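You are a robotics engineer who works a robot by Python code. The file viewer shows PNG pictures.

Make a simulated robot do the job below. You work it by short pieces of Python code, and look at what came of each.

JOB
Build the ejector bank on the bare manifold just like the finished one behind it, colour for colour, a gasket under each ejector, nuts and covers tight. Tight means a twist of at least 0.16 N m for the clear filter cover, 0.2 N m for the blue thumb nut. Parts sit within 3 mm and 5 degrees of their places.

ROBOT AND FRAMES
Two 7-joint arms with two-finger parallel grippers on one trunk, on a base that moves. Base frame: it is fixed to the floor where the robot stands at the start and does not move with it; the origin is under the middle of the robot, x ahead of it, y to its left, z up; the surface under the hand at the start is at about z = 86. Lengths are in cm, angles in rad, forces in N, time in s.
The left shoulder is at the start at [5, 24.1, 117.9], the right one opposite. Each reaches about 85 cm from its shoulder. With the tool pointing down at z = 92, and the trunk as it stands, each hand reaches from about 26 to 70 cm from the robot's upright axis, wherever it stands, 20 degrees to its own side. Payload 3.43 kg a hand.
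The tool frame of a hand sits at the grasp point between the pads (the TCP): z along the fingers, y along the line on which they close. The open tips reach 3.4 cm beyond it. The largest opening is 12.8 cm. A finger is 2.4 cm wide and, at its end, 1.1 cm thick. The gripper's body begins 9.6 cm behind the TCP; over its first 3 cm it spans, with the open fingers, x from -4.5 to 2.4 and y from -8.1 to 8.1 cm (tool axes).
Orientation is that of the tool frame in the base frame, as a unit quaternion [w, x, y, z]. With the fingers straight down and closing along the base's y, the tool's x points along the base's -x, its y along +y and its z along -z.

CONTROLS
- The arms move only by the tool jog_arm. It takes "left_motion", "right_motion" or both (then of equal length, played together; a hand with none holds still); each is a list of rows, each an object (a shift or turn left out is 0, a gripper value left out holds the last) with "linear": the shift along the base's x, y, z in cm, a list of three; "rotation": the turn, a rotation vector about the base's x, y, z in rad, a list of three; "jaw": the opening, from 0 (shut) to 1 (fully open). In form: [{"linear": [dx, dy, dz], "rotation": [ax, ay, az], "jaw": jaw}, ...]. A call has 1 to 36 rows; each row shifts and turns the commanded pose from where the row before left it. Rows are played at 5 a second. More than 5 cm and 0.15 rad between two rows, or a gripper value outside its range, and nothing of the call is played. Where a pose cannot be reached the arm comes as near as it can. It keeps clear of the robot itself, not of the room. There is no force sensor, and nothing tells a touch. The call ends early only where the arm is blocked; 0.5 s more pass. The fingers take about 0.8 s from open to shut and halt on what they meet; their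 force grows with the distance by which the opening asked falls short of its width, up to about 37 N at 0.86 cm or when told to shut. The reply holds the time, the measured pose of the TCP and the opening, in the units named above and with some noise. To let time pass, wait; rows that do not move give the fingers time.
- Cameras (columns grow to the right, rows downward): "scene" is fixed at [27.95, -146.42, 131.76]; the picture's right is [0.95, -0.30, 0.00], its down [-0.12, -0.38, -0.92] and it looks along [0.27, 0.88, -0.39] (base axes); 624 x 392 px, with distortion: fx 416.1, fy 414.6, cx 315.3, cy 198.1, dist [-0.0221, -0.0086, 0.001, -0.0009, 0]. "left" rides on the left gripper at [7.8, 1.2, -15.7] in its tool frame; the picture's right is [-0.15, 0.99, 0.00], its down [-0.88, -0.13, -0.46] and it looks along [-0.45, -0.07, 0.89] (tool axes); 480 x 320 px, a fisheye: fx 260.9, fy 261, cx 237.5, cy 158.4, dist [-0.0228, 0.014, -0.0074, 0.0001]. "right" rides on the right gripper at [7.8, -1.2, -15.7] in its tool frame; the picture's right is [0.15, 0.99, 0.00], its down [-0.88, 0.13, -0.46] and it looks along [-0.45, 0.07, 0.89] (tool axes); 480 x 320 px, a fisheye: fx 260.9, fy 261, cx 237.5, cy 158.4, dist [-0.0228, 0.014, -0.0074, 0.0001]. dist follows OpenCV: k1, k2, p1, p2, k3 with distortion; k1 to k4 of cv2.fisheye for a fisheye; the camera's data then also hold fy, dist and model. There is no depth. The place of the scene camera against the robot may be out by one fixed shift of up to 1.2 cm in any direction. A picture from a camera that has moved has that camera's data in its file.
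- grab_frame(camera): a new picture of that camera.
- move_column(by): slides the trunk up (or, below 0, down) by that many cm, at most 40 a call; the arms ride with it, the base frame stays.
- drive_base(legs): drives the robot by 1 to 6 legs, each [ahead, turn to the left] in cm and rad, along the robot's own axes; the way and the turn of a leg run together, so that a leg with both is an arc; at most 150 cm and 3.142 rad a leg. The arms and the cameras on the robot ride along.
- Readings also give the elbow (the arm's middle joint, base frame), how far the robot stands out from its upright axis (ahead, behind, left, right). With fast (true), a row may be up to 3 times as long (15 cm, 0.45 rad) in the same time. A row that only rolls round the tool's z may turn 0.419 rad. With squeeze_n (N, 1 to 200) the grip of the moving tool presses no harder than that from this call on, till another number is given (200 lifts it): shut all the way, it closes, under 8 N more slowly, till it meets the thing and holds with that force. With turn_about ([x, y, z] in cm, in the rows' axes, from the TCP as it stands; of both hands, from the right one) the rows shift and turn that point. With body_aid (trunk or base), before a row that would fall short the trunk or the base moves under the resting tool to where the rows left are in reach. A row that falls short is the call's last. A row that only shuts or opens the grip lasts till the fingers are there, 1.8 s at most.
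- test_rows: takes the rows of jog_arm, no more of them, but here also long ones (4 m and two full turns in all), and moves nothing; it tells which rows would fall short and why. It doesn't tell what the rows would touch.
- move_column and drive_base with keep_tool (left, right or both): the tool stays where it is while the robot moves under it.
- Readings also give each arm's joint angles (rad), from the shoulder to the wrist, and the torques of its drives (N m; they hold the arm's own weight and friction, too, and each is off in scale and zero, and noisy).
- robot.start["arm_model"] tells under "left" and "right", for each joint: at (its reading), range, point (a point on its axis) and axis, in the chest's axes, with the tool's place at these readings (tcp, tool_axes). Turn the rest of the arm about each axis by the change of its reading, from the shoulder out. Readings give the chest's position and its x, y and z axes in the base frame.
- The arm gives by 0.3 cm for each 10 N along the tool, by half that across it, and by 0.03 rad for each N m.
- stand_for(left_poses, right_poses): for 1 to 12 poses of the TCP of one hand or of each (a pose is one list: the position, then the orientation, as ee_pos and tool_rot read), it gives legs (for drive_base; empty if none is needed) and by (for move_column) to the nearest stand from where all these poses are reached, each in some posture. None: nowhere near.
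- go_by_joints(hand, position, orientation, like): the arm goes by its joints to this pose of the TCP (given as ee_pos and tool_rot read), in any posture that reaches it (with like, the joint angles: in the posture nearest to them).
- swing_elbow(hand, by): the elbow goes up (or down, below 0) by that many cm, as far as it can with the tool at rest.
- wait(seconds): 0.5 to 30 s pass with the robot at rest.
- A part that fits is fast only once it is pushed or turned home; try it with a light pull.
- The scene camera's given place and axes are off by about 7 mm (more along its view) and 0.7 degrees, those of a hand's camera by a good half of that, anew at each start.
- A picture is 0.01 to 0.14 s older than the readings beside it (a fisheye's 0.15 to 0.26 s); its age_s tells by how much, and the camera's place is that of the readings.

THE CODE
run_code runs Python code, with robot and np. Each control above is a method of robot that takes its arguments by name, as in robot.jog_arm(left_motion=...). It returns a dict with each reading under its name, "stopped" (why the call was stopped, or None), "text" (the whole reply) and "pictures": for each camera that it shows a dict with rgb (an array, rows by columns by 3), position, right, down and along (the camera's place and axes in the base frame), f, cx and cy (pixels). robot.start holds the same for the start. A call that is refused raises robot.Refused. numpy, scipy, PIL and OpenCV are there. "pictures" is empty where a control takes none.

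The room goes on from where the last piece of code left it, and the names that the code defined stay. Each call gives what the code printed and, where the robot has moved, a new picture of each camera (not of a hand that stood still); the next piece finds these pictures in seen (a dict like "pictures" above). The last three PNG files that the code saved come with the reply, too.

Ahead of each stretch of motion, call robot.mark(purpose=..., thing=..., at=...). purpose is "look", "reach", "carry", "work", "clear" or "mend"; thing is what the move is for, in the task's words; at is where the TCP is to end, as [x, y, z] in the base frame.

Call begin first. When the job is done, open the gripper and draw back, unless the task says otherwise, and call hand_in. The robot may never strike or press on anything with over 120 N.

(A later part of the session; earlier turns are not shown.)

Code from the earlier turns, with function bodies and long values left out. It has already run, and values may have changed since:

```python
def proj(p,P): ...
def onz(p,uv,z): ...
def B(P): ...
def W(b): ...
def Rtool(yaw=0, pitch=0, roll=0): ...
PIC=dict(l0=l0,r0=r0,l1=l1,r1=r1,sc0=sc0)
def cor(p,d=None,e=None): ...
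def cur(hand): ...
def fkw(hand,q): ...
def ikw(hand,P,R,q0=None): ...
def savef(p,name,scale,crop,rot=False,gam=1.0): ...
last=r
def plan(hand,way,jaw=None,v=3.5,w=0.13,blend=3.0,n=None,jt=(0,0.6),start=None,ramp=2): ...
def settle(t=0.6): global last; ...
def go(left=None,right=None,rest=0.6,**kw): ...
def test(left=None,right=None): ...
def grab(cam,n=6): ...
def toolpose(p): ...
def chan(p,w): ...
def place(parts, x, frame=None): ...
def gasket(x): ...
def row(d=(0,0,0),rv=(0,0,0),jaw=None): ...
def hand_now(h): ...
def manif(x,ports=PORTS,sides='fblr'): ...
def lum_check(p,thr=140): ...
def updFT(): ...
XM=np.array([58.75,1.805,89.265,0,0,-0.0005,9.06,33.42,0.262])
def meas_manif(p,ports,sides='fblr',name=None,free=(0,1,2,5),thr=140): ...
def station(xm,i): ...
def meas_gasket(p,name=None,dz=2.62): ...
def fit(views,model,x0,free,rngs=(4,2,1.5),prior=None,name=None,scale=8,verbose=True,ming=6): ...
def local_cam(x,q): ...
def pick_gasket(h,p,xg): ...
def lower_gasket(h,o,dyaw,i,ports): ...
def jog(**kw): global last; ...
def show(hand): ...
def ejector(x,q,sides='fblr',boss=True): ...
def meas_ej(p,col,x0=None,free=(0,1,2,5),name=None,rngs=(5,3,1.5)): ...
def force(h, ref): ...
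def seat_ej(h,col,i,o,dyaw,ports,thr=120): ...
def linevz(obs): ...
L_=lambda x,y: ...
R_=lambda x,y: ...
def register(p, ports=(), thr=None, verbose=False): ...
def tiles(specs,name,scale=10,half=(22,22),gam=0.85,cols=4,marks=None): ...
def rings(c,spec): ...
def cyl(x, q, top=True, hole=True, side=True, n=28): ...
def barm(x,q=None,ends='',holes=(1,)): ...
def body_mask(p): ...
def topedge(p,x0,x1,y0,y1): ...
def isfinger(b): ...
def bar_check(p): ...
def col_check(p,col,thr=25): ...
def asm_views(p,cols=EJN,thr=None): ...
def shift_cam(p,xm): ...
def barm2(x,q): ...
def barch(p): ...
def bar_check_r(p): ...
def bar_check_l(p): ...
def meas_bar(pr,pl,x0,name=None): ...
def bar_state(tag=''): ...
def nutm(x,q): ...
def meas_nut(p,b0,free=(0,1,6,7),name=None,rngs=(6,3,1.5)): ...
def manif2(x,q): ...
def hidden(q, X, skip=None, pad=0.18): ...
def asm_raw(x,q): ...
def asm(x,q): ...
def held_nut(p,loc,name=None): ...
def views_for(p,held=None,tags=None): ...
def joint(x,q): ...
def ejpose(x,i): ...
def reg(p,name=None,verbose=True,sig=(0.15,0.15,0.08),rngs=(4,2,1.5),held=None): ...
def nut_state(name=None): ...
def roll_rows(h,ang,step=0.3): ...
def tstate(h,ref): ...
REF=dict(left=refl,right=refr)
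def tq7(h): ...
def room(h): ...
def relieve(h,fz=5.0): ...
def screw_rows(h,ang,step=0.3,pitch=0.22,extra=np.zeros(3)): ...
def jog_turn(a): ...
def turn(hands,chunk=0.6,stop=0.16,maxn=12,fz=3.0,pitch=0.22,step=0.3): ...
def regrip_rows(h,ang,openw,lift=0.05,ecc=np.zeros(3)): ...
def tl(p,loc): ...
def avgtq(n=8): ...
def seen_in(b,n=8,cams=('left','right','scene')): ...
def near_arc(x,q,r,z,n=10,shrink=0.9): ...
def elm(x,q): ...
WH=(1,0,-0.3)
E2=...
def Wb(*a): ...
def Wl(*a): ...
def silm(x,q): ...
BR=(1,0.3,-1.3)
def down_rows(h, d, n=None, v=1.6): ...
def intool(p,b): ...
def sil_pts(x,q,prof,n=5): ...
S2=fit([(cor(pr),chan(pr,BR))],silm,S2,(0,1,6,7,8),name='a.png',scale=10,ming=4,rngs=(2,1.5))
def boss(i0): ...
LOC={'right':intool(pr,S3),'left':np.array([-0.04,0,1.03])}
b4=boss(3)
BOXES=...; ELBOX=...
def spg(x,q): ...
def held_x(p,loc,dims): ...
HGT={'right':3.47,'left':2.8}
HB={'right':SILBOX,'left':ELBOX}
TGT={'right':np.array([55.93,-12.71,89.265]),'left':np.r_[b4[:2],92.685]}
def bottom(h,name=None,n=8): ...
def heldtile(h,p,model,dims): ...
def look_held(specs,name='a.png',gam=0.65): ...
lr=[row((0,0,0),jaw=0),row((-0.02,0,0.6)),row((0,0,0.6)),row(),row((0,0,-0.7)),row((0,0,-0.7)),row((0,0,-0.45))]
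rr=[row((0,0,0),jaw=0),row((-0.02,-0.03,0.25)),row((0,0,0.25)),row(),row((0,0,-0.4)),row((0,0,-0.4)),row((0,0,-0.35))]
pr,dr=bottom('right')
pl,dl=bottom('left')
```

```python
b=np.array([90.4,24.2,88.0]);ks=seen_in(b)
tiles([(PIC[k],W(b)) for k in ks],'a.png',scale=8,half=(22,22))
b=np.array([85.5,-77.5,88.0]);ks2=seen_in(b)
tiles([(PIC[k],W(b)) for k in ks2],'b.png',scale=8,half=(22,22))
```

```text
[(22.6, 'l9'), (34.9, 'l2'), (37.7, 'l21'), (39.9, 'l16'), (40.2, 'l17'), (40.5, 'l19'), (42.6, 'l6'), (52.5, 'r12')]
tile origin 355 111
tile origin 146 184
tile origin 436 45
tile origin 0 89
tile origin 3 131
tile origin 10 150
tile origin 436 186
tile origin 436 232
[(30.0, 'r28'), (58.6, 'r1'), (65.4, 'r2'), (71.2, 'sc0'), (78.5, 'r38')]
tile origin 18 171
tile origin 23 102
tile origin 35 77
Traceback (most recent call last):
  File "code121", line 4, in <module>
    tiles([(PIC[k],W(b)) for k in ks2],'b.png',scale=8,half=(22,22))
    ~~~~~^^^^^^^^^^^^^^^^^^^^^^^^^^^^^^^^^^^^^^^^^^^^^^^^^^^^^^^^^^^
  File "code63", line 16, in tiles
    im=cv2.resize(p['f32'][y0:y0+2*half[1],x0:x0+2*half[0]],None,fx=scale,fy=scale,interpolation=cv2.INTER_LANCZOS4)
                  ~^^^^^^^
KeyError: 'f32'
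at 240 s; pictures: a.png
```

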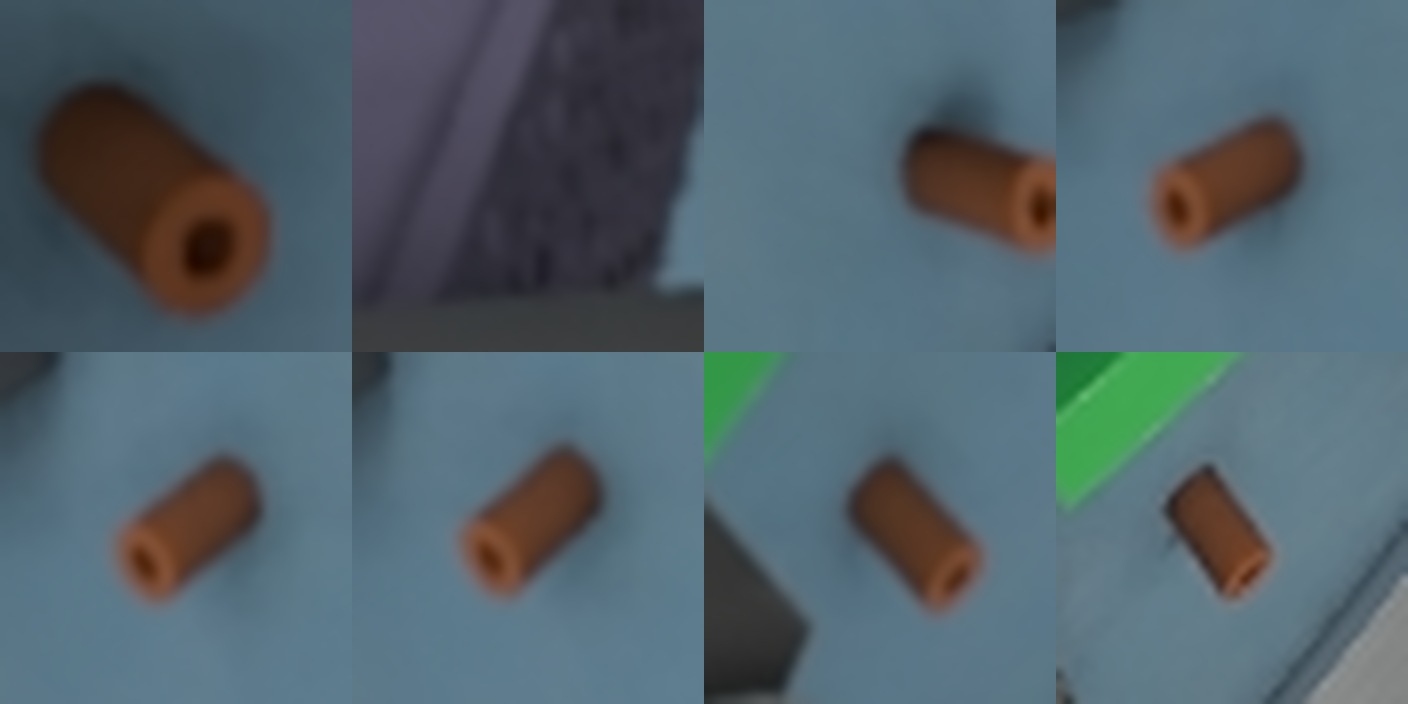

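```python
BN=(1,-0.2,-0.8)
B1=fit([(cor(PIC[k]),chan(PIC[k],BN)) for k in['l9','l16','l17','l19','l6']],elm,[90.4,24.2,89.07,0,0,0,0.76,2.8,0.3],(0,1,2),rngs=(4,2,1.5),name='a.png',scale=6)
B2=fit([(cor(PIC[k]),chan(PIC[k],BN)) for k in['r28']],elm,[85.5,-77.5,89.07,0,0,0,0.76,2.8,0.3],(0,1),rngs=(8,4,2,1.5),name='b.png',scale=6)
savef(PIC['l9'],'c.png',3,(0,0,480,320))
```

```text
fit n [8, 55, 50, 51, 49] med 0.45 x [90.944 24.491 88.685  0.     0.     0.     0.76   2.8    0.3  ]
fit n [12] med 0.31 x [ 85.451 -77.474  89.07    0.      0.      0.      0.76    2.8     0.3  ]
at 240 s; pictures: a.png, b.png, c.png
```

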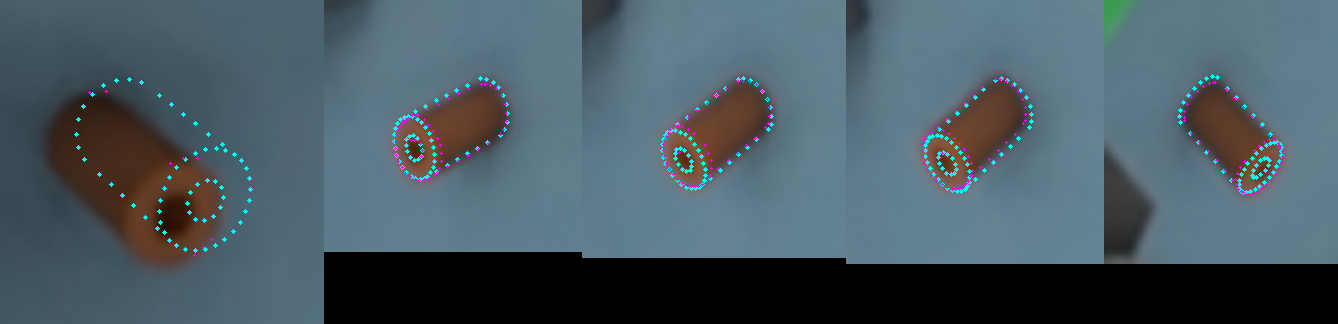

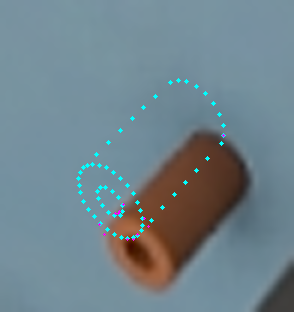

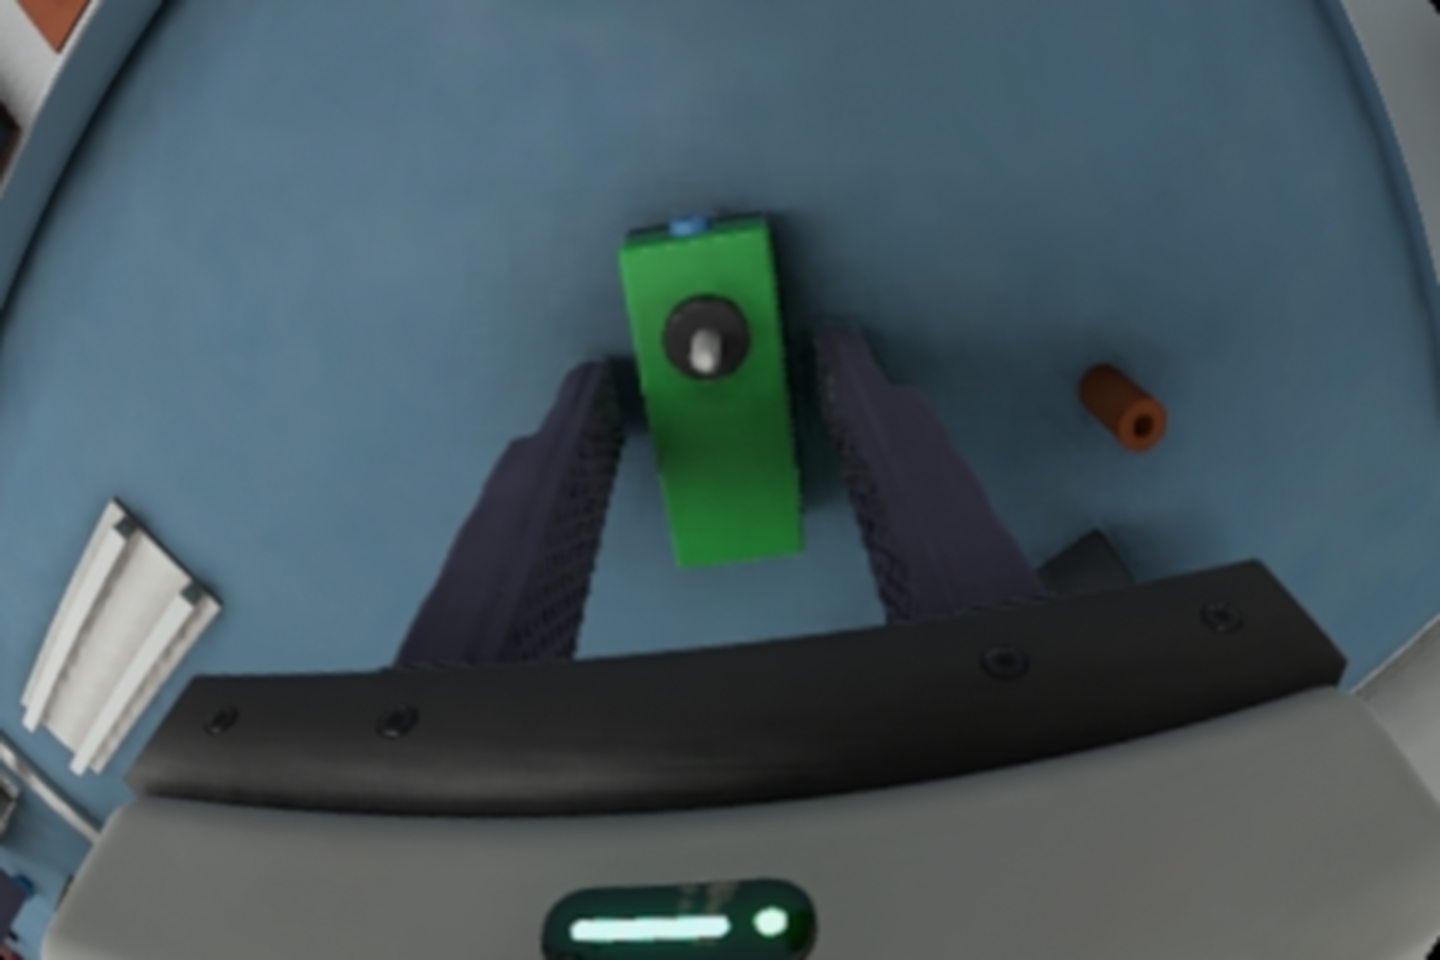

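```python
g=B(onz(cor(PIC['l9']),(380.5,141.5),89.07)[0]);print(g)
B1=fit([(cor(PIC['l9']),chan(PIC['l9'],BN))],elm,[*g,0,0,0,0.76,2.8,0.3],(0,1),rngs=(2,1.5),name='a.png',scale=6,ming=3)
uv=proj(cor(PIC['r28']),W(B2[:3]))[0]+[4.7,8.7];g=B(onz(cor(PIC['r28']),uv,89.07)[0]);print(g)
B2=fit([(cor(PIC['r28']),chan(PIC['r28'],BN))],elm,[*g,0,0,0,0.76,2.8,0.3],(0,1),rngs=(2,1.5),name='b.png',scale=6,ming=3)
# reach tests (nothing moves)
def reach_ok(h,way,**kw):
    rows=plan(h,way,v=12,w=0.4,ramp=0);t=robot.test_rows(**{h+'_motion':rows})['text'];return t
for yaw,p in[(0.5,0),(0.5,0.1),(0.5,0.2),(0.5,0.3)]:
    print('B1',yaw,p,reach_ok('left',[(Wb(60,12,102),Rtool(0)),(Wb(B1[0]-3,B1[1]-1,96),Rtool(yaw,p)),(Wb(B1[0],B1[1],90.0),Rtool(yaw,p))])[:260])
for yaw,p in[(0,0),(0,0.1)]:
    print('E2',yaw,p,reach_ok('right',[(Wb(58,-13,102),Rtool(0)),(Wb(E2[0]-1,E2[1],96),Rtool(yaw,p)),(Wb(E2[0],E2[1],90.0),Rtool(yaw,p))])[:260])
for yaw,p in[(-0.65,0.2),(-0.65,0.3),(-0.65,0.4),(-0.65,0.5)]:
    print('B2',yaw,p,reach_ok('right',[(Wb(79,-28,102),Rtool(-0.5)),(Wb(B2[0]-4,B2[1]+3,97),Rtool(yaw,p)),(Wb(B2[0],B2[1],89.8),Rtool(yaw,p))])[:260])
```

```text
[90.534 23.878 89.07 ]
fit n [62] med 0.17 x [90.523 23.882 89.07   0.     0.     0.     0.76   2.8    0.3  ]
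[ 86.493 -77.146  89.07 ]
fit n [62] med 0.21 x [ 86.486 -77.137  89.07    0.      0.      0.      0.76    2.8     0.3  ]
B1 0.5 0 left hand would fall short: row 4 (row 4: the arm is stretched; short by 8.0 cm and 0.052 rad; no clear posture reaches the last pose from here; it does with the base 20.0 cm ahead and 0.0 to the left; it does with the tool turned by [0.105, -0.506, 0.0] rad a
B1 0.5 0.1 left hand would fall short: row 4 (row 4: the arm is stretched; short by 5.0 cm and 0.035 rad; no clear posture reaches the last pose from here; it does with the base 10.0 cm ahead and 0.0 to the left; it does with the tool turned by [0.105, -0.506, 0.0] rad a
B1 0.5 0.2 left hand would fall short: row 4 (row 4: the arm is stretched; short by 2.2 cm and 0.017 rad; no clear posture reaches the last pose from here; it does with the base 10.0 cm ahead and 0.0 to the left; it does with the tool turned by [0.105, -0.506, 0.0] rad a
B1 0.5 0.3 every row is in reach
E2 0 0 every row is in reach
E2 0 0.1 every row is in reach
B2 -0.65 0.2 right hand would fall short: row 7 (row 7: joint 7 at its end (1 is at the shoulder); short by 1.0 cm and 0.0 rad; no clear posture reaches the last pose from here; it does with the base 10.0 cm ahead and 0.0 to the left; it does with the tool turned by [-0.20
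B2 -0.65 0.3 every row is in reach
B2 -0.65 0.4 every row is in reach
B2 -0.65 0.5 every row is in reach
at 240 s; pictures: scene, a.png, b.png
```

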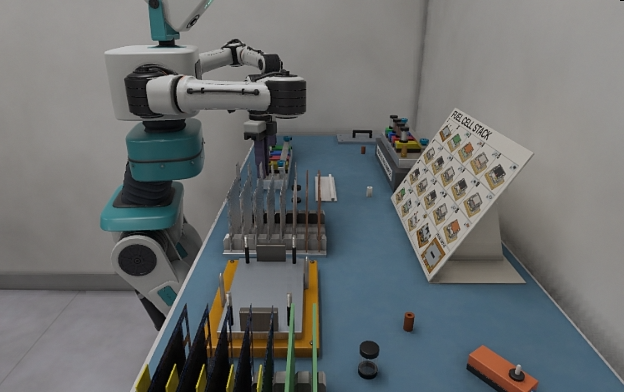

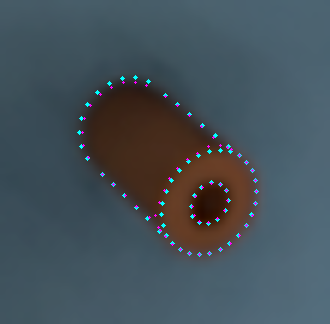

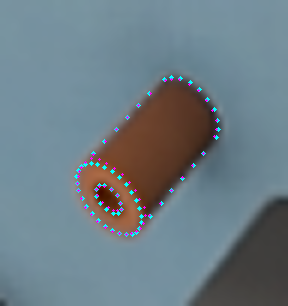

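```python
BOXES+=[(np.array([-3.75,-15.45,0.]),np.array([-1.9,-13.6,3.6]))]
def elbox(i0):
    b=boss(i0)-XM[:3];return (np.array([b[0]-0.7,b[1]-0.7,3.4]),np.array([b[0]+0.7,b[1]+0.7,6.3]))
BOXES+=[elbox(3)]
robot.mark(purpose='clear',thing='brass silencer and white filter element',at=[float(a) for a in cur('right')[0]+[0,0,6.5]])
jog(left_motion=[row((0,0,0.6)),row((0,0,0.6)),row(jaw=3.4)],right_motion=[row((0,0,0.45)),row((0,0,0.45)),row(jaw=3.4)])
show('left');show('right')
Pr,Rr=cur('right');Pl,Rl=cur('left')
RB1=Rtool(0.5,0.35);GB1=Wb(B1[0],B1[1],88.17)-2.0*RB1[:,2]
rr=plan('right',[(Pr+[0,0,7.5],Rr,2.0),(Wb(E2[0]-2,E2[1],99),Rtool(0),4.0),(Wb(E2[0],E2[1],93.4),Rtool(0))],v=3.5,w=0.13)
lr=plan('left',[(Pl+[0,0,4.5],Rl,1.5),(GB1+Wb(-3,-1.5,8),RB1,4.0),(GB1+[0,0,3.3],RB1)],v=3.5,w=0.13)
if test(lr,rr):
    robot.mark(purpose='reach',thing='white filter element (right hand), brown filter element (left hand)',at=Wl(E2[0],E2[1],90.1))
    go(left=lr,right=rr,rest=0.7)
    pr=grab('right');pl=grab('left');PIC['r41']=pr;PIC['l28']=pl
    e2=fit([(cor(pr),chan(pr,WH))],elm,[*E2[:2],89.07,0,0,0,0.76,2.8,0.31],(0,1,6,8),name='a.png',scale=10,ming=4)
    b1=fit([(cor(pl),chan(pl,BN))],elm,[*B1[:2],89.07,0,0,0,0.76,2.8,0.31],(0,1,6,8),name='b.png',scale=10,ming=3)
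    print(B(toolpose(pr)[0]),B(toolpose(pl)[0]))
```

```text
left B [56.69 10.74 96.65] rot [ 0.004 -0.001  0.002] w 3.45 | err [-0.28 -0.1   0.15] [ 0.002 -0.002 -0.004] chest [ 24.67 -14.25 117.64] 
    q [ 1.78  0.89 -1.71  2.19  1.69 -1.52  1.1 ] tq [10.95, 0.03, 5.14, -0.5, 0.09, -0.11, 0.0] t 241.2
right B [ 55.78 -12.76  92.71] rot [ 0.004 -0.001 -0.302] w 3.37 | err [ 0.18  0.01 -0.09] [0.007 0.001 0.001] chest [ 24.67 -14.25 117.64] 
    q [ 1.58  0.39 -1.62  2.15 -1.59  1.52 -0.89] tq [10.41, 0.34, 5.26, -0.17, -0.03, -0.05, 0.02] t 241.2
15 every row is in reach
left B [89.8  23.7  93.35] rot [ 0.087 -0.344  0.497] w 3.45 | err [-0.4   0.05  0.15] [ 0.004 -0.002 -0.001] chest [ 24.68 -14.09 117.36] 
    q [ 1.59  0.34 -1.73  0.74  1.46 -1.23  0.76] tq [18.08, 0.53, 3.25, -0.89, -0.26, 0.22, 0.0] t 245.3
right B [ 87.22 -19.7   93.21] rot [-0.008 -0.003 -0.004] w 3.37 | err [ 0.18  0.1  -0.28] [-0.002 -0.001 -0.004] chest [ 24.68 -14.09 117.36] 
    q [ 1.56  0.34 -1.57  0.97 -1.58  1.57 -2.33] tq [15.32, 0.29, 4.73, -0.04, -0.05, 0.03, 0.05] t 245.3
fit n [61] med 0.17 x [ 87.262 -19.79   89.07    0.      0.      0.      0.769   2.8     0.333]
fit n [61] med 0.18 x [90.529 23.938 89.07   0.     0.     0.     0.754  2.8    0.316]
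[ 87.287 -19.631  93.223] [89.893 23.698 93.333]
at 245 s; pictures: scene, right, left, a.png, b.png
```

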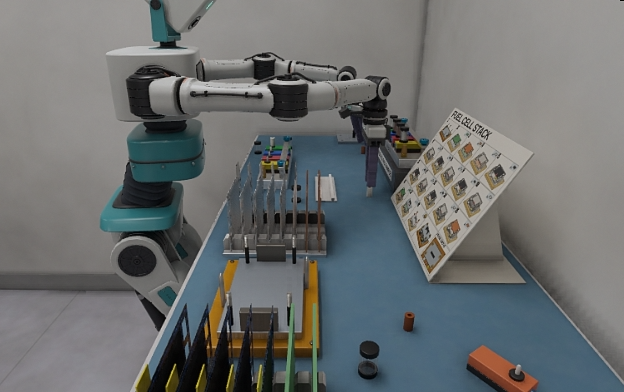

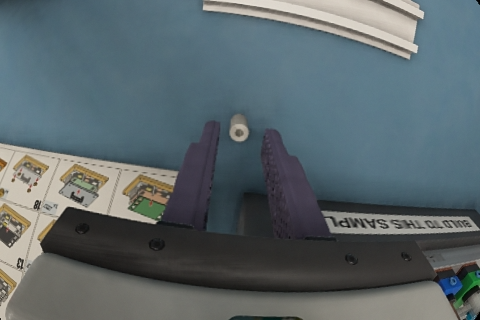

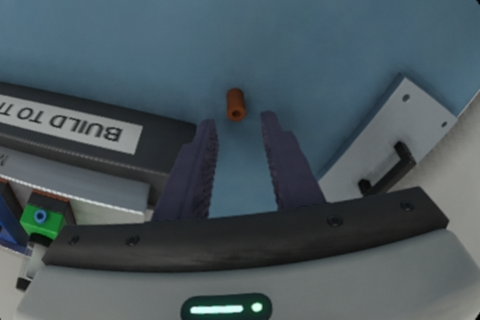

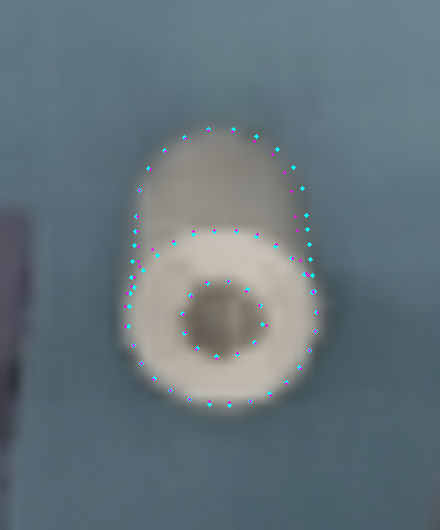

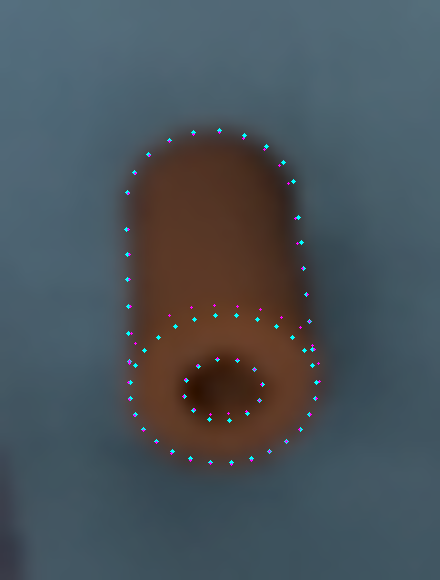

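```python
GB1=Wb(b1[0],b1[1],88.17)-2.0*RB1[:,2]
dr=np.array([e2[0],e2[1],90.12])-B(toolpose(pr)[0]);dl=B(GB1)-B(toolpose(pl)[0]);print(dr,dl)
go(left=down_rows('left',dl,4),right=down_rows('right',dr,4),rest=0.6)
pr=grab('right');pl=grab('left');PIC['r42']=pr;PIC['l29']=pl
e2b=fit([(cor(pr),chan(pr,WH))],elm,e2,(0,1,6,8),ming=4);print(intool(pr,e2b),B(toolpose(pr)[0]))
b1b=fit([(cor(pl),chan(pl,BN))],elm,b1,(0,1,6,8),ming=3);print(intool(pl,b1b),B(toolpose(pl)[0]))
if abs(intool(pr,e2b)[1])<0.3 and abs(intool(pl,b1b)[1])<0.3:
    jog(left_motion=[row(jaw=0)],right_motion=[row(jaw=0)],squeeze_n=20);settle(0.5);show('left');show('right')
    pr2=grab('right');pl2=grab('left');PIC['r43']=pr2;PIC['l30']=pl2
    e2c=fit([(cor(pr2),chan(pr2,WH))],elm,e2b,(0,1),ming=3,name='a.png',scale=10,rngs=(2,1.5));print(intool(pr2,e2c),B(toolpose(pr2)[0]))
    b1c=fit([(cor(pl2),chan(pl2,BN))],elm,b1b,(0,1),ming=2,name='b.png',scale=10,rngs=(2,1.5));print(intool(pl2,b1c),B(toolpose(pl2)[0]))
```

```text
[-0.025 -0.159 -3.103] [ 0.034 -0.088 -3.284]
left B [89.84 23.64 89.89] rot [ 0.087 -0.344  0.497] w 3.45 | err [-0.4   0.07 -0.03] [ 0.004 -0.002 -0.001] chest [ 24.68 -14.09 117.36] 
    q [ 1.53  0.32 -1.72  0.71  1.43 -1.18  0.76] tq [18.11, 0.53, 3.07, -0.7, -0.26, 0.28, 0.02] t 247.1
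right B [ 87.18 -19.91  90.26] rot [-0.008 -0.003 -0.004] w 3.37 | err [ 0.16  0.05 -0.13] [-0.002 -0.001 -0.004] chest [ 24.68 -14.09 117.36] 
    q [ 1.52  0.35 -1.59  0.97 -1.6   1.52 -2.33] tq [15.54, 0.35, 4.71, -0.01, -0.04, 0.0, 0.05] t 247.1
fit n [60] med 0.20 x [ 87.31  -19.766  89.07    0.      0.      0.      0.772   2.8     0.334]
[-0.097  0.059  1.144] [ 87.212 -19.82   90.214]
fit n [56] med 0.11 x [90.436 23.948 89.07   0.     0.     0.     0.745  2.8    0.292]
[-0.292  0.063  0.989] [89.93  23.596 89.899]
left B [89.84 23.65 89.9 ] rot [ 0.087 -0.344  0.497] w 1.38 | err [-0.4   0.08 -0.02] [ 0.004 -0.002 -0.001] chest [ 24.68 -14.09 117.36] 
    q [ 1.53  0.32 -1.72  0.71  1.43 -1.18  0.76] tq [18.07, 0.21, 3.21, -0.77, -0.25, 0.3, 0.04] t 249.4
right B [ 87.19 -19.92  90.27] rot [-0.008 -0.003 -0.004] w 1.36 | err [ 0.17  0.04 -0.12] [-0.002 -0.001 -0.004] chest [ 24.68 -14.09 117.36] 
    q [ 1.52  0.35 -1.59  0.97 -1.6   1.52 -2.33] tq [15.4, 0.02, 4.79, -0.06, -0.05, 0.0, 0.03] t 249.4
fit n [49] med 0.29 x [ 87.281 -19.853  89.07    0.      0.      0.      0.772   2.8     0.334]
[-0.06  -0.017  1.154] [ 87.22  -19.83   90.224]
fit n [55] med 0.33 x [90.52  23.932 89.07   0.     0.     0.     0.745  2.8    0.292]
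[-0.349 -0.002  1.02 ] [89.926 23.606 89.909]
at 249 s; pictures: scene, right, left, a.png, b.png
```

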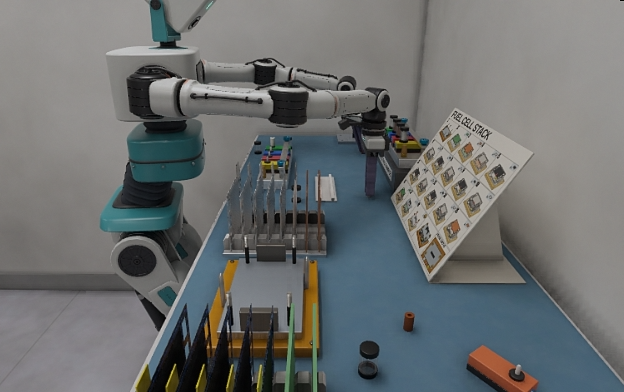

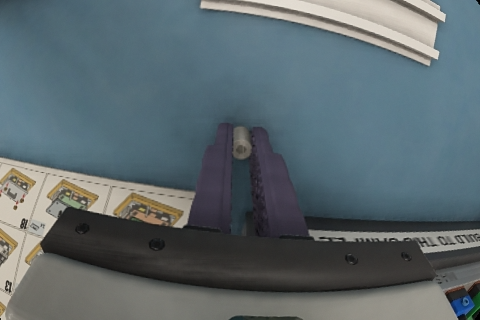

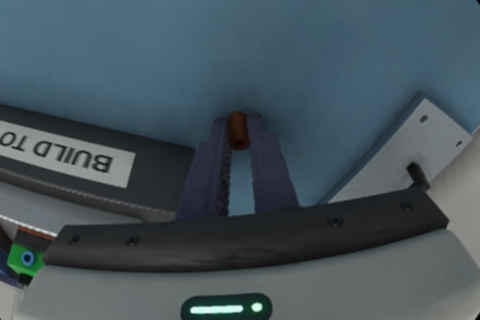

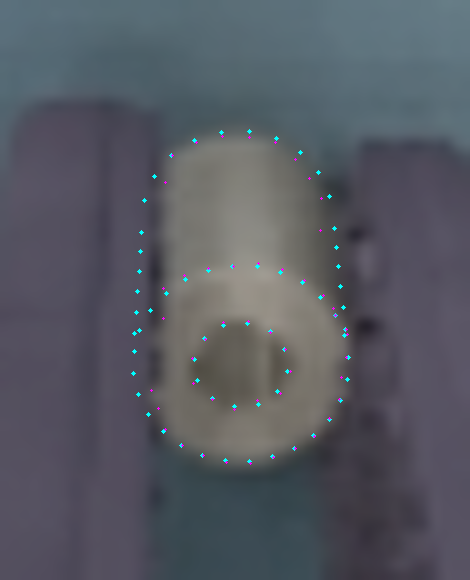

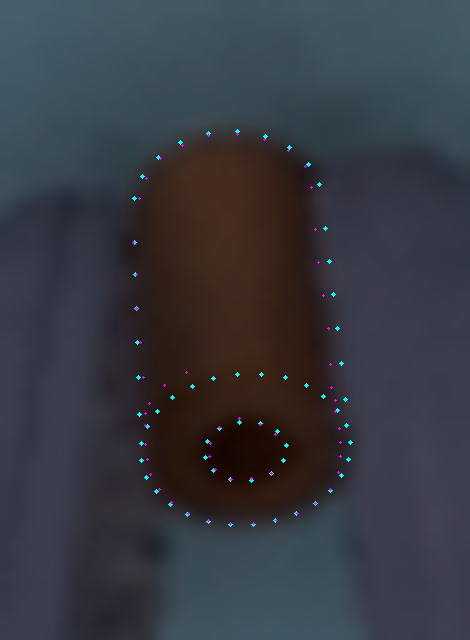

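```python
AX={}
def set_held(h,p,x,hgt,box):
    Pt,Rt=toolpose(p);LOC[h]=intool(p,x);LOC[h][1]=0;a=Rt.T@np.array([0,0,-1.0]);a[1]=0;AX[h]=a/np.linalg.norm(a);HGT[h]=hgt;HB[h]=box;print(h,LOC[h],AX[h])
set_held('right',pr2,e2c,2.8,ELBOX);set_held('left',pl2,b1c,2.8,([-1.2,-0.9,0.6],[1.5,0.9,4.1]))
LOC['right'][0]=-0.075;LOC['left'][0]=-0.33
def held_x(p,loc,dims,ax=None):
    Pt,Rt=toolpose(p);b=B(Pt+Rt@loc);a=-B(Rt@(AX[p['cam']] if ax is None else ax));return np.r_[b,-a[1],a[0],0,dims]
def bottom(h,name=None,n=8):
    p=grab(h,n);reg(p,held=HB[h],verbose=False,name=name);Pt,Rt=toolpose(p);bb=B(Pt+Rt@(LOC[h]+HGT[h]*AX[h]))
    print(h,'bottom',bb.round(3),'to go',(TGT[h]-bb).round(3),'tilt',B(Rt@AX[h])[:2].round(3),'F',force(h,REF[h]),'w',last[h+'_width']);return p,TGT[h]-bb
def pose_for(h,yaw,bot):
    pitch=np.arctan2(AX[h][0],AX[h][2]);R=Rtool(yaw,pitch);return W(np.array(bot,float))-R@(LOC[h]+HGT[h]*AX[h]),R
TGT['right']=np.r_[boss(0)[:2]+[0.01,0.015],92.78];TGT['left']=np.r_[boss(2)[:2],92.78]
Pr,Rr=cur('right');Pl,Rl=cur('left')
Gr,Qr=pose_for('right',-0.1,TGT['right']+[0,0,1.95]);Gl,Ql=pose_for('left',-1.3,TGT['left']+[0,0,1.95]);print(B(Ql@AX['left']),B(Gl),B(Gr))
rr=plan('right',[(Pr+[0,0,10.5],Rr,5.0),(Gr+[0,0,2.2],Qr,2.0),(Gr,Qr)],v=3.2,w=0.13)
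lr=plan('left',[(Pl+Wb(-3,-1.5,11.5),Rl,5.0),(Gl+Wb(2,0,3),Ql,2.0),(Gl,Ql)],v=3.2,w=0.13)
n=max(len(rr),len(lr))
rr=plan('right',[(Pr+[0,0,10.5],Rr,5.0),(Gr+[0,0,2.2],Qr,2.0),(Gr,Qr)],v=3.2,w=0.13,n=n)
test(lr,rr)
for h,G,Q in(('left',Gl,Ql),('right',Gr,Qr)):
    q=ikw(h,G,Q,[1.8,0.9,-1.7,2.1,1.7,-1.5,0] if h=='left' else [1.6,0.4,-1.6,2.1,-1.55,1.55,-1.1]);print(h,q)
    try: print(B(fkw(h,q[0] if isinstance(q,tuple) else q)[2]).round(1))
    except Exception as e: print(e)
```

```text
right [-0.06   0.     1.154] [0. 0. 1.]
left [-0.349  0.     1.02 ] [0.343 0.    0.939]
[-0.  0. -1.] [56.566  5.404 98.375] [56.699 -7.17  98.684]
21 every row is in reach
left (array([ 1.699,  1.007, -1.593,  2.264,  1.76 , -1.253, -0.24 ]), np.float64(1.8753267709667481e-06))
[[ 26.3   4.2 117.4]
 [ 25.2  10.5 117.4]
 [ 28.6  19.2 118. ]
 [ 38.3  38.6 119.7]
 [ 44.7  31.1 120.1]
 [ 54.4  13.2 120.5]
 [ 54.9  11.4 115.4]]
right (array([ 1.68 ,  0.222, -1.51 ,  1.945, -1.441,  1.611, -1.128]), np.float64(9.020022236488542e-08))
[[ 32.9 -30.5 117.4]
 [ 34.  -36.9 117.4]
 [ 43.3 -37.2 118.4]
 [ 64.9 -36.1 120.8]
 [ 63.5 -26.4 121.5]
 [ 56.7  -7.2 122.3]
 [ 56.7  -7.2 116.8]]
at 249 s; pictures: scene
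```

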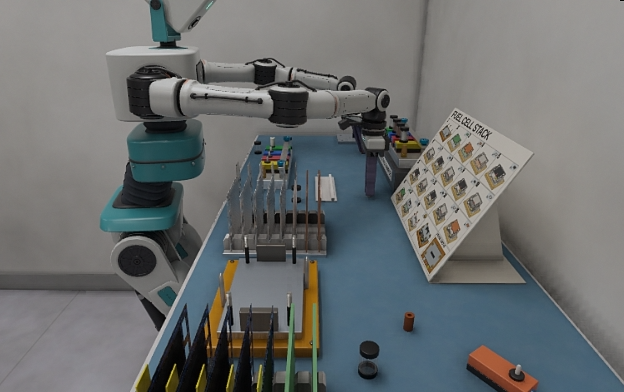

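```python
robot.mark(purpose='carry',thing='white filter element to the yellow ejector, brown filter element to the blue ejector',at=[float(a) for a in Gr-[0,0,1.95]])
go(left=lr,right=rr,rest=0.8)
REF['left']=np.array(last['left_joint torques']);REF['right']=np.array(last['right_joint torques'])
pr,dr=bottom('right','a.png');pl,dl=bottom('left','b.png');PIC['r44']=pr;PIC['l31']=pl
ELD=[0.76,2.8,0.32]
look_held([('right',pr,elm,ELD),('left',pl,elm,ELD)],'c.png')
```

```text
left B [56.79  5.35 98.42] rot [-0.234 -0.3   -1.29 ] w 1.38 | err [-0.18  0.03  0.03] [-0.008 -0.001 -0.006] chest [ 24.7  -14.15 117.19] 
    q [ 1.7   1.01 -1.59  2.26  1.77 -1.25 -0.25] tq [9.69, -0.57, 4.84, -0.72, 0.08, 0.38, 0.04] t 254.9
right B [56.66 -7.16 98.48] rot [ 0.002  0.002 -0.096] w 1.36 | err [ 0.12  0.05 -0.32] [0.    0.002 0.001] chest [ 24.7  -14.15 117.19] 
    q [ 1.68  0.22 -1.51  1.94 -1.44  1.61 -1.13] tq [10.96, 0.26, 5.62, -0.9, -0.02, -0.03, 0.04] t 254.9
  tool moved by reg [-0.061 -0.085  0.093]
right bottom [56.798 -7.135 94.679] to go [-0.023 -0.042 -1.899] tilt [-0.002  0.002] F (array([0., 0., 0.]), array([0., 0., 0.])) w 1.36
  tool moved by reg [0.119 0.089 0.073]
left bottom [57.102  4.751 94.87 ] to go [-0.359  0.018 -2.09 ] tilt [-0.004 -0.003] F (array([0., 0., 0.]), array([0., 0., 0.])) w 1.38
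tile origin 216 110
tile origin 214 98
at 255 s; pictures: scene, right, left, a.png, b.png, c.png
```

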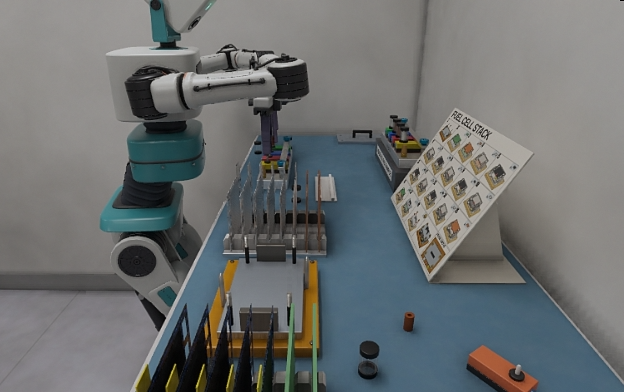

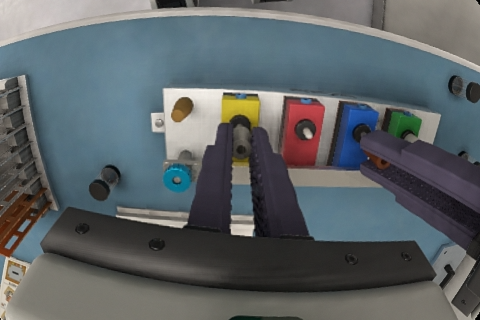

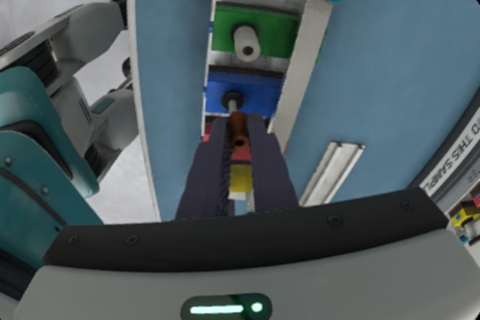

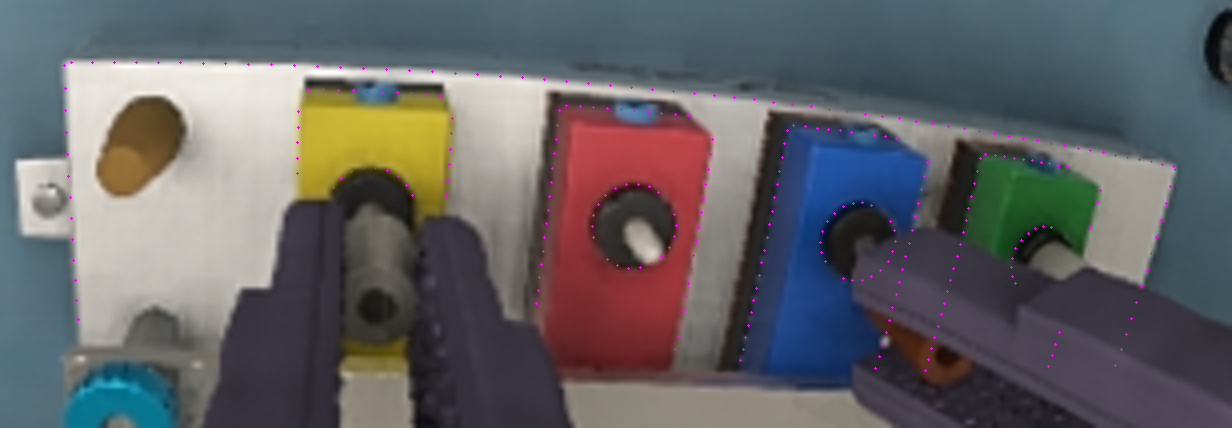

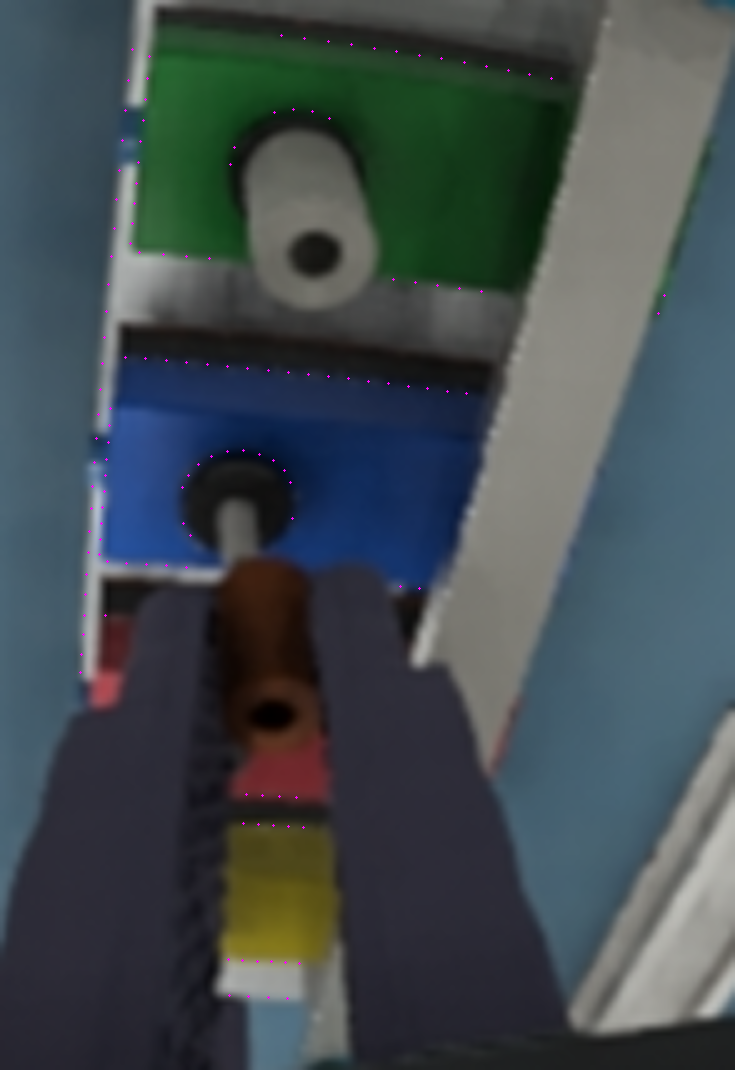

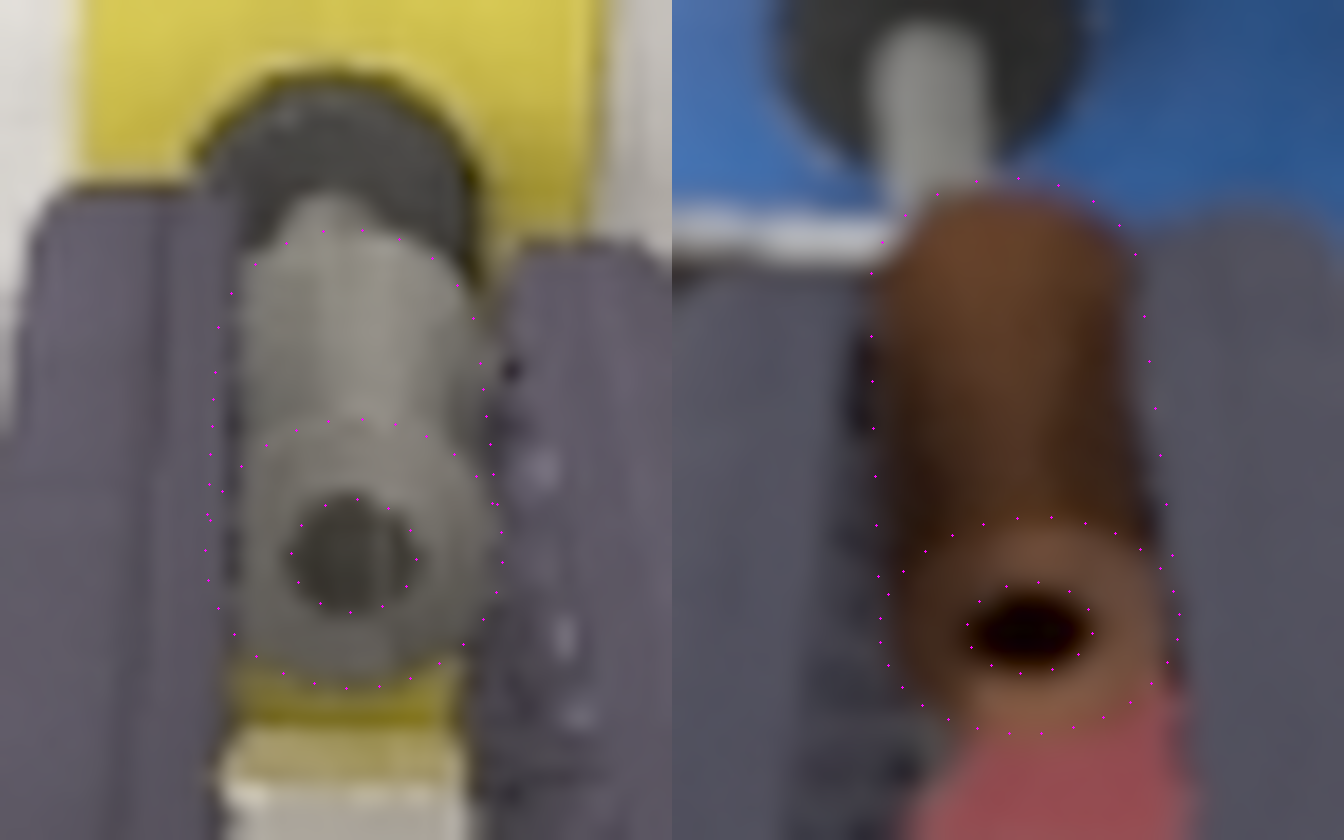

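```python
xl=held_x(pl,LOC['left'],ELD);print(xl)
tiles([(pr,W(xl[:3]-[0,0,1]))],'a.png',scale=16,half=(26,22),marks=elm(xl,cor(pr))[0],gam=0.7)
s=fit([(cor(pr),chan(pr,BR))],silm,[55.93,-12.71,92.8,0,0,0,*S2[6:9]],(0,1,2),name='b.png',scale=10,ming=4,prior=lambda y:(y[:2]-[55.93,-12.71])/0.03)
s=fit([(cor(pl),chan(pl,(1,0,0.3)))],elm,[*b4[:2],95.55,0,0,0,*ELD],(0,1,2),name='c.png',scale=10,ming=4,prior=lambda y:(y[:2]-b4[:2])/0.02)
```

```text
[57.113  4.76  97.67  -0.003  0.004  0.     0.76   2.8    0.32 ]
tile origin 354 133
fit n [45] med 0.32 x [ 55.932 -12.724  92.77    0.      0.      0.      0.585   0.901   3.466]
fit n [59] med 0.13 x [56.808 11.053 96.003  0.     0.     0.     0.76   2.8    0.32 ]
at 255 s; pictures: a.png, b.png, c.png
```

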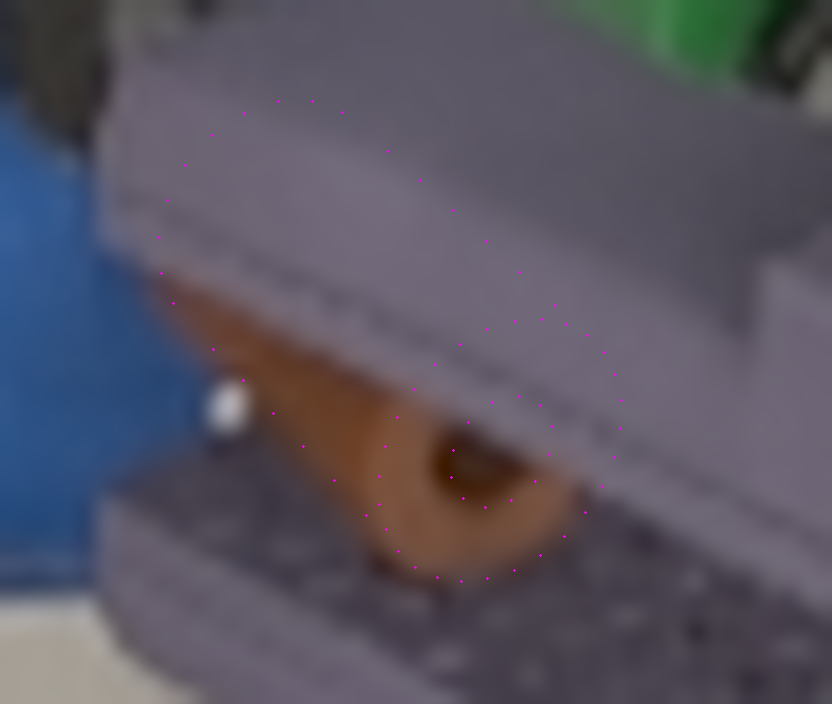

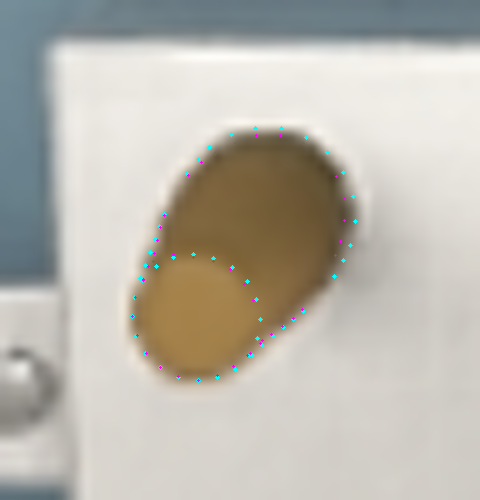

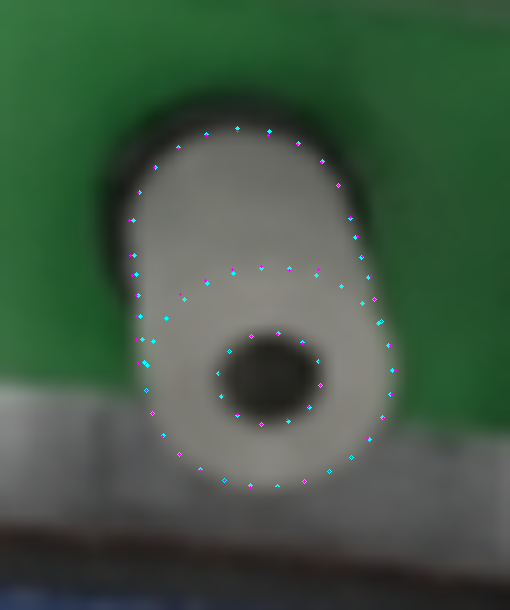

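```python
LOC['left']=LOC['left']+0.07*np.array([-0.42,0,0.9])
go(left=[row((-0.18,0.03,-0.12)),row((-0.17,0.03,-0.12))],right=[row((-0.02,-0.04,-0.4)),row((0,0,-0.4))],rest=0.6)
pr,dr=bottom('right');pl,dl=bottom('left')
look_held([('right',pr,elm,ELD),('left',pl,elm,ELD)],'c.png')
```

```text
left B [56.41  5.45 98.14] rot [-0.234 -0.3   -1.29 ] w 1.38 | err [-0.2   0.07 -0.01] [-0.008 -0.001 -0.006] chest [ 24.7  -14.15 117.19] 
    q [ 1.7   1.02 -1.6   2.27  1.76 -1.25 -0.25] tq [9.64, -0.02, 4.84, -0.66, 0.09, 0.34, 0.01] t 256.1
right B [56.68 -7.28 97.95] rot [ 0.002  0.002 -0.096] w 1.36 | err [ 0.17 -0.03 -0.05] [0.    0.002 0.001] chest [ 24.7  -14.15 117.19] 
    q [ 1.67  0.22 -1.52  1.95 -1.45  1.6  -1.13] tq [10.89, 0.16, 5.62, -0.8, -0.03, -0.01, 0.05] t 256.1
  tool moved by reg [-0.031 -0.033 -0.027]
right bottom [56.814 -7.18  93.949] to go [-0.04   0.002 -1.169] tilt [-0.003  0.003] F (array([0.2, 0.1, 0.1]), array([0.  , 0.07, 0.01])) w 1.36
  tool moved by reg [0.142 0.087 0.088]
left bottom [56.767  4.766 94.591] to go [-0.025  0.002 -1.811] tilt [-0.003 -0.003] F (array([ 0.5, -0.9, -0.1]), array([0.15, 0.08, 0.02])) w 1.38
tile origin 216 111
tile origin 214 98
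at 256 s; pictures: scene, right, left, c.png
```

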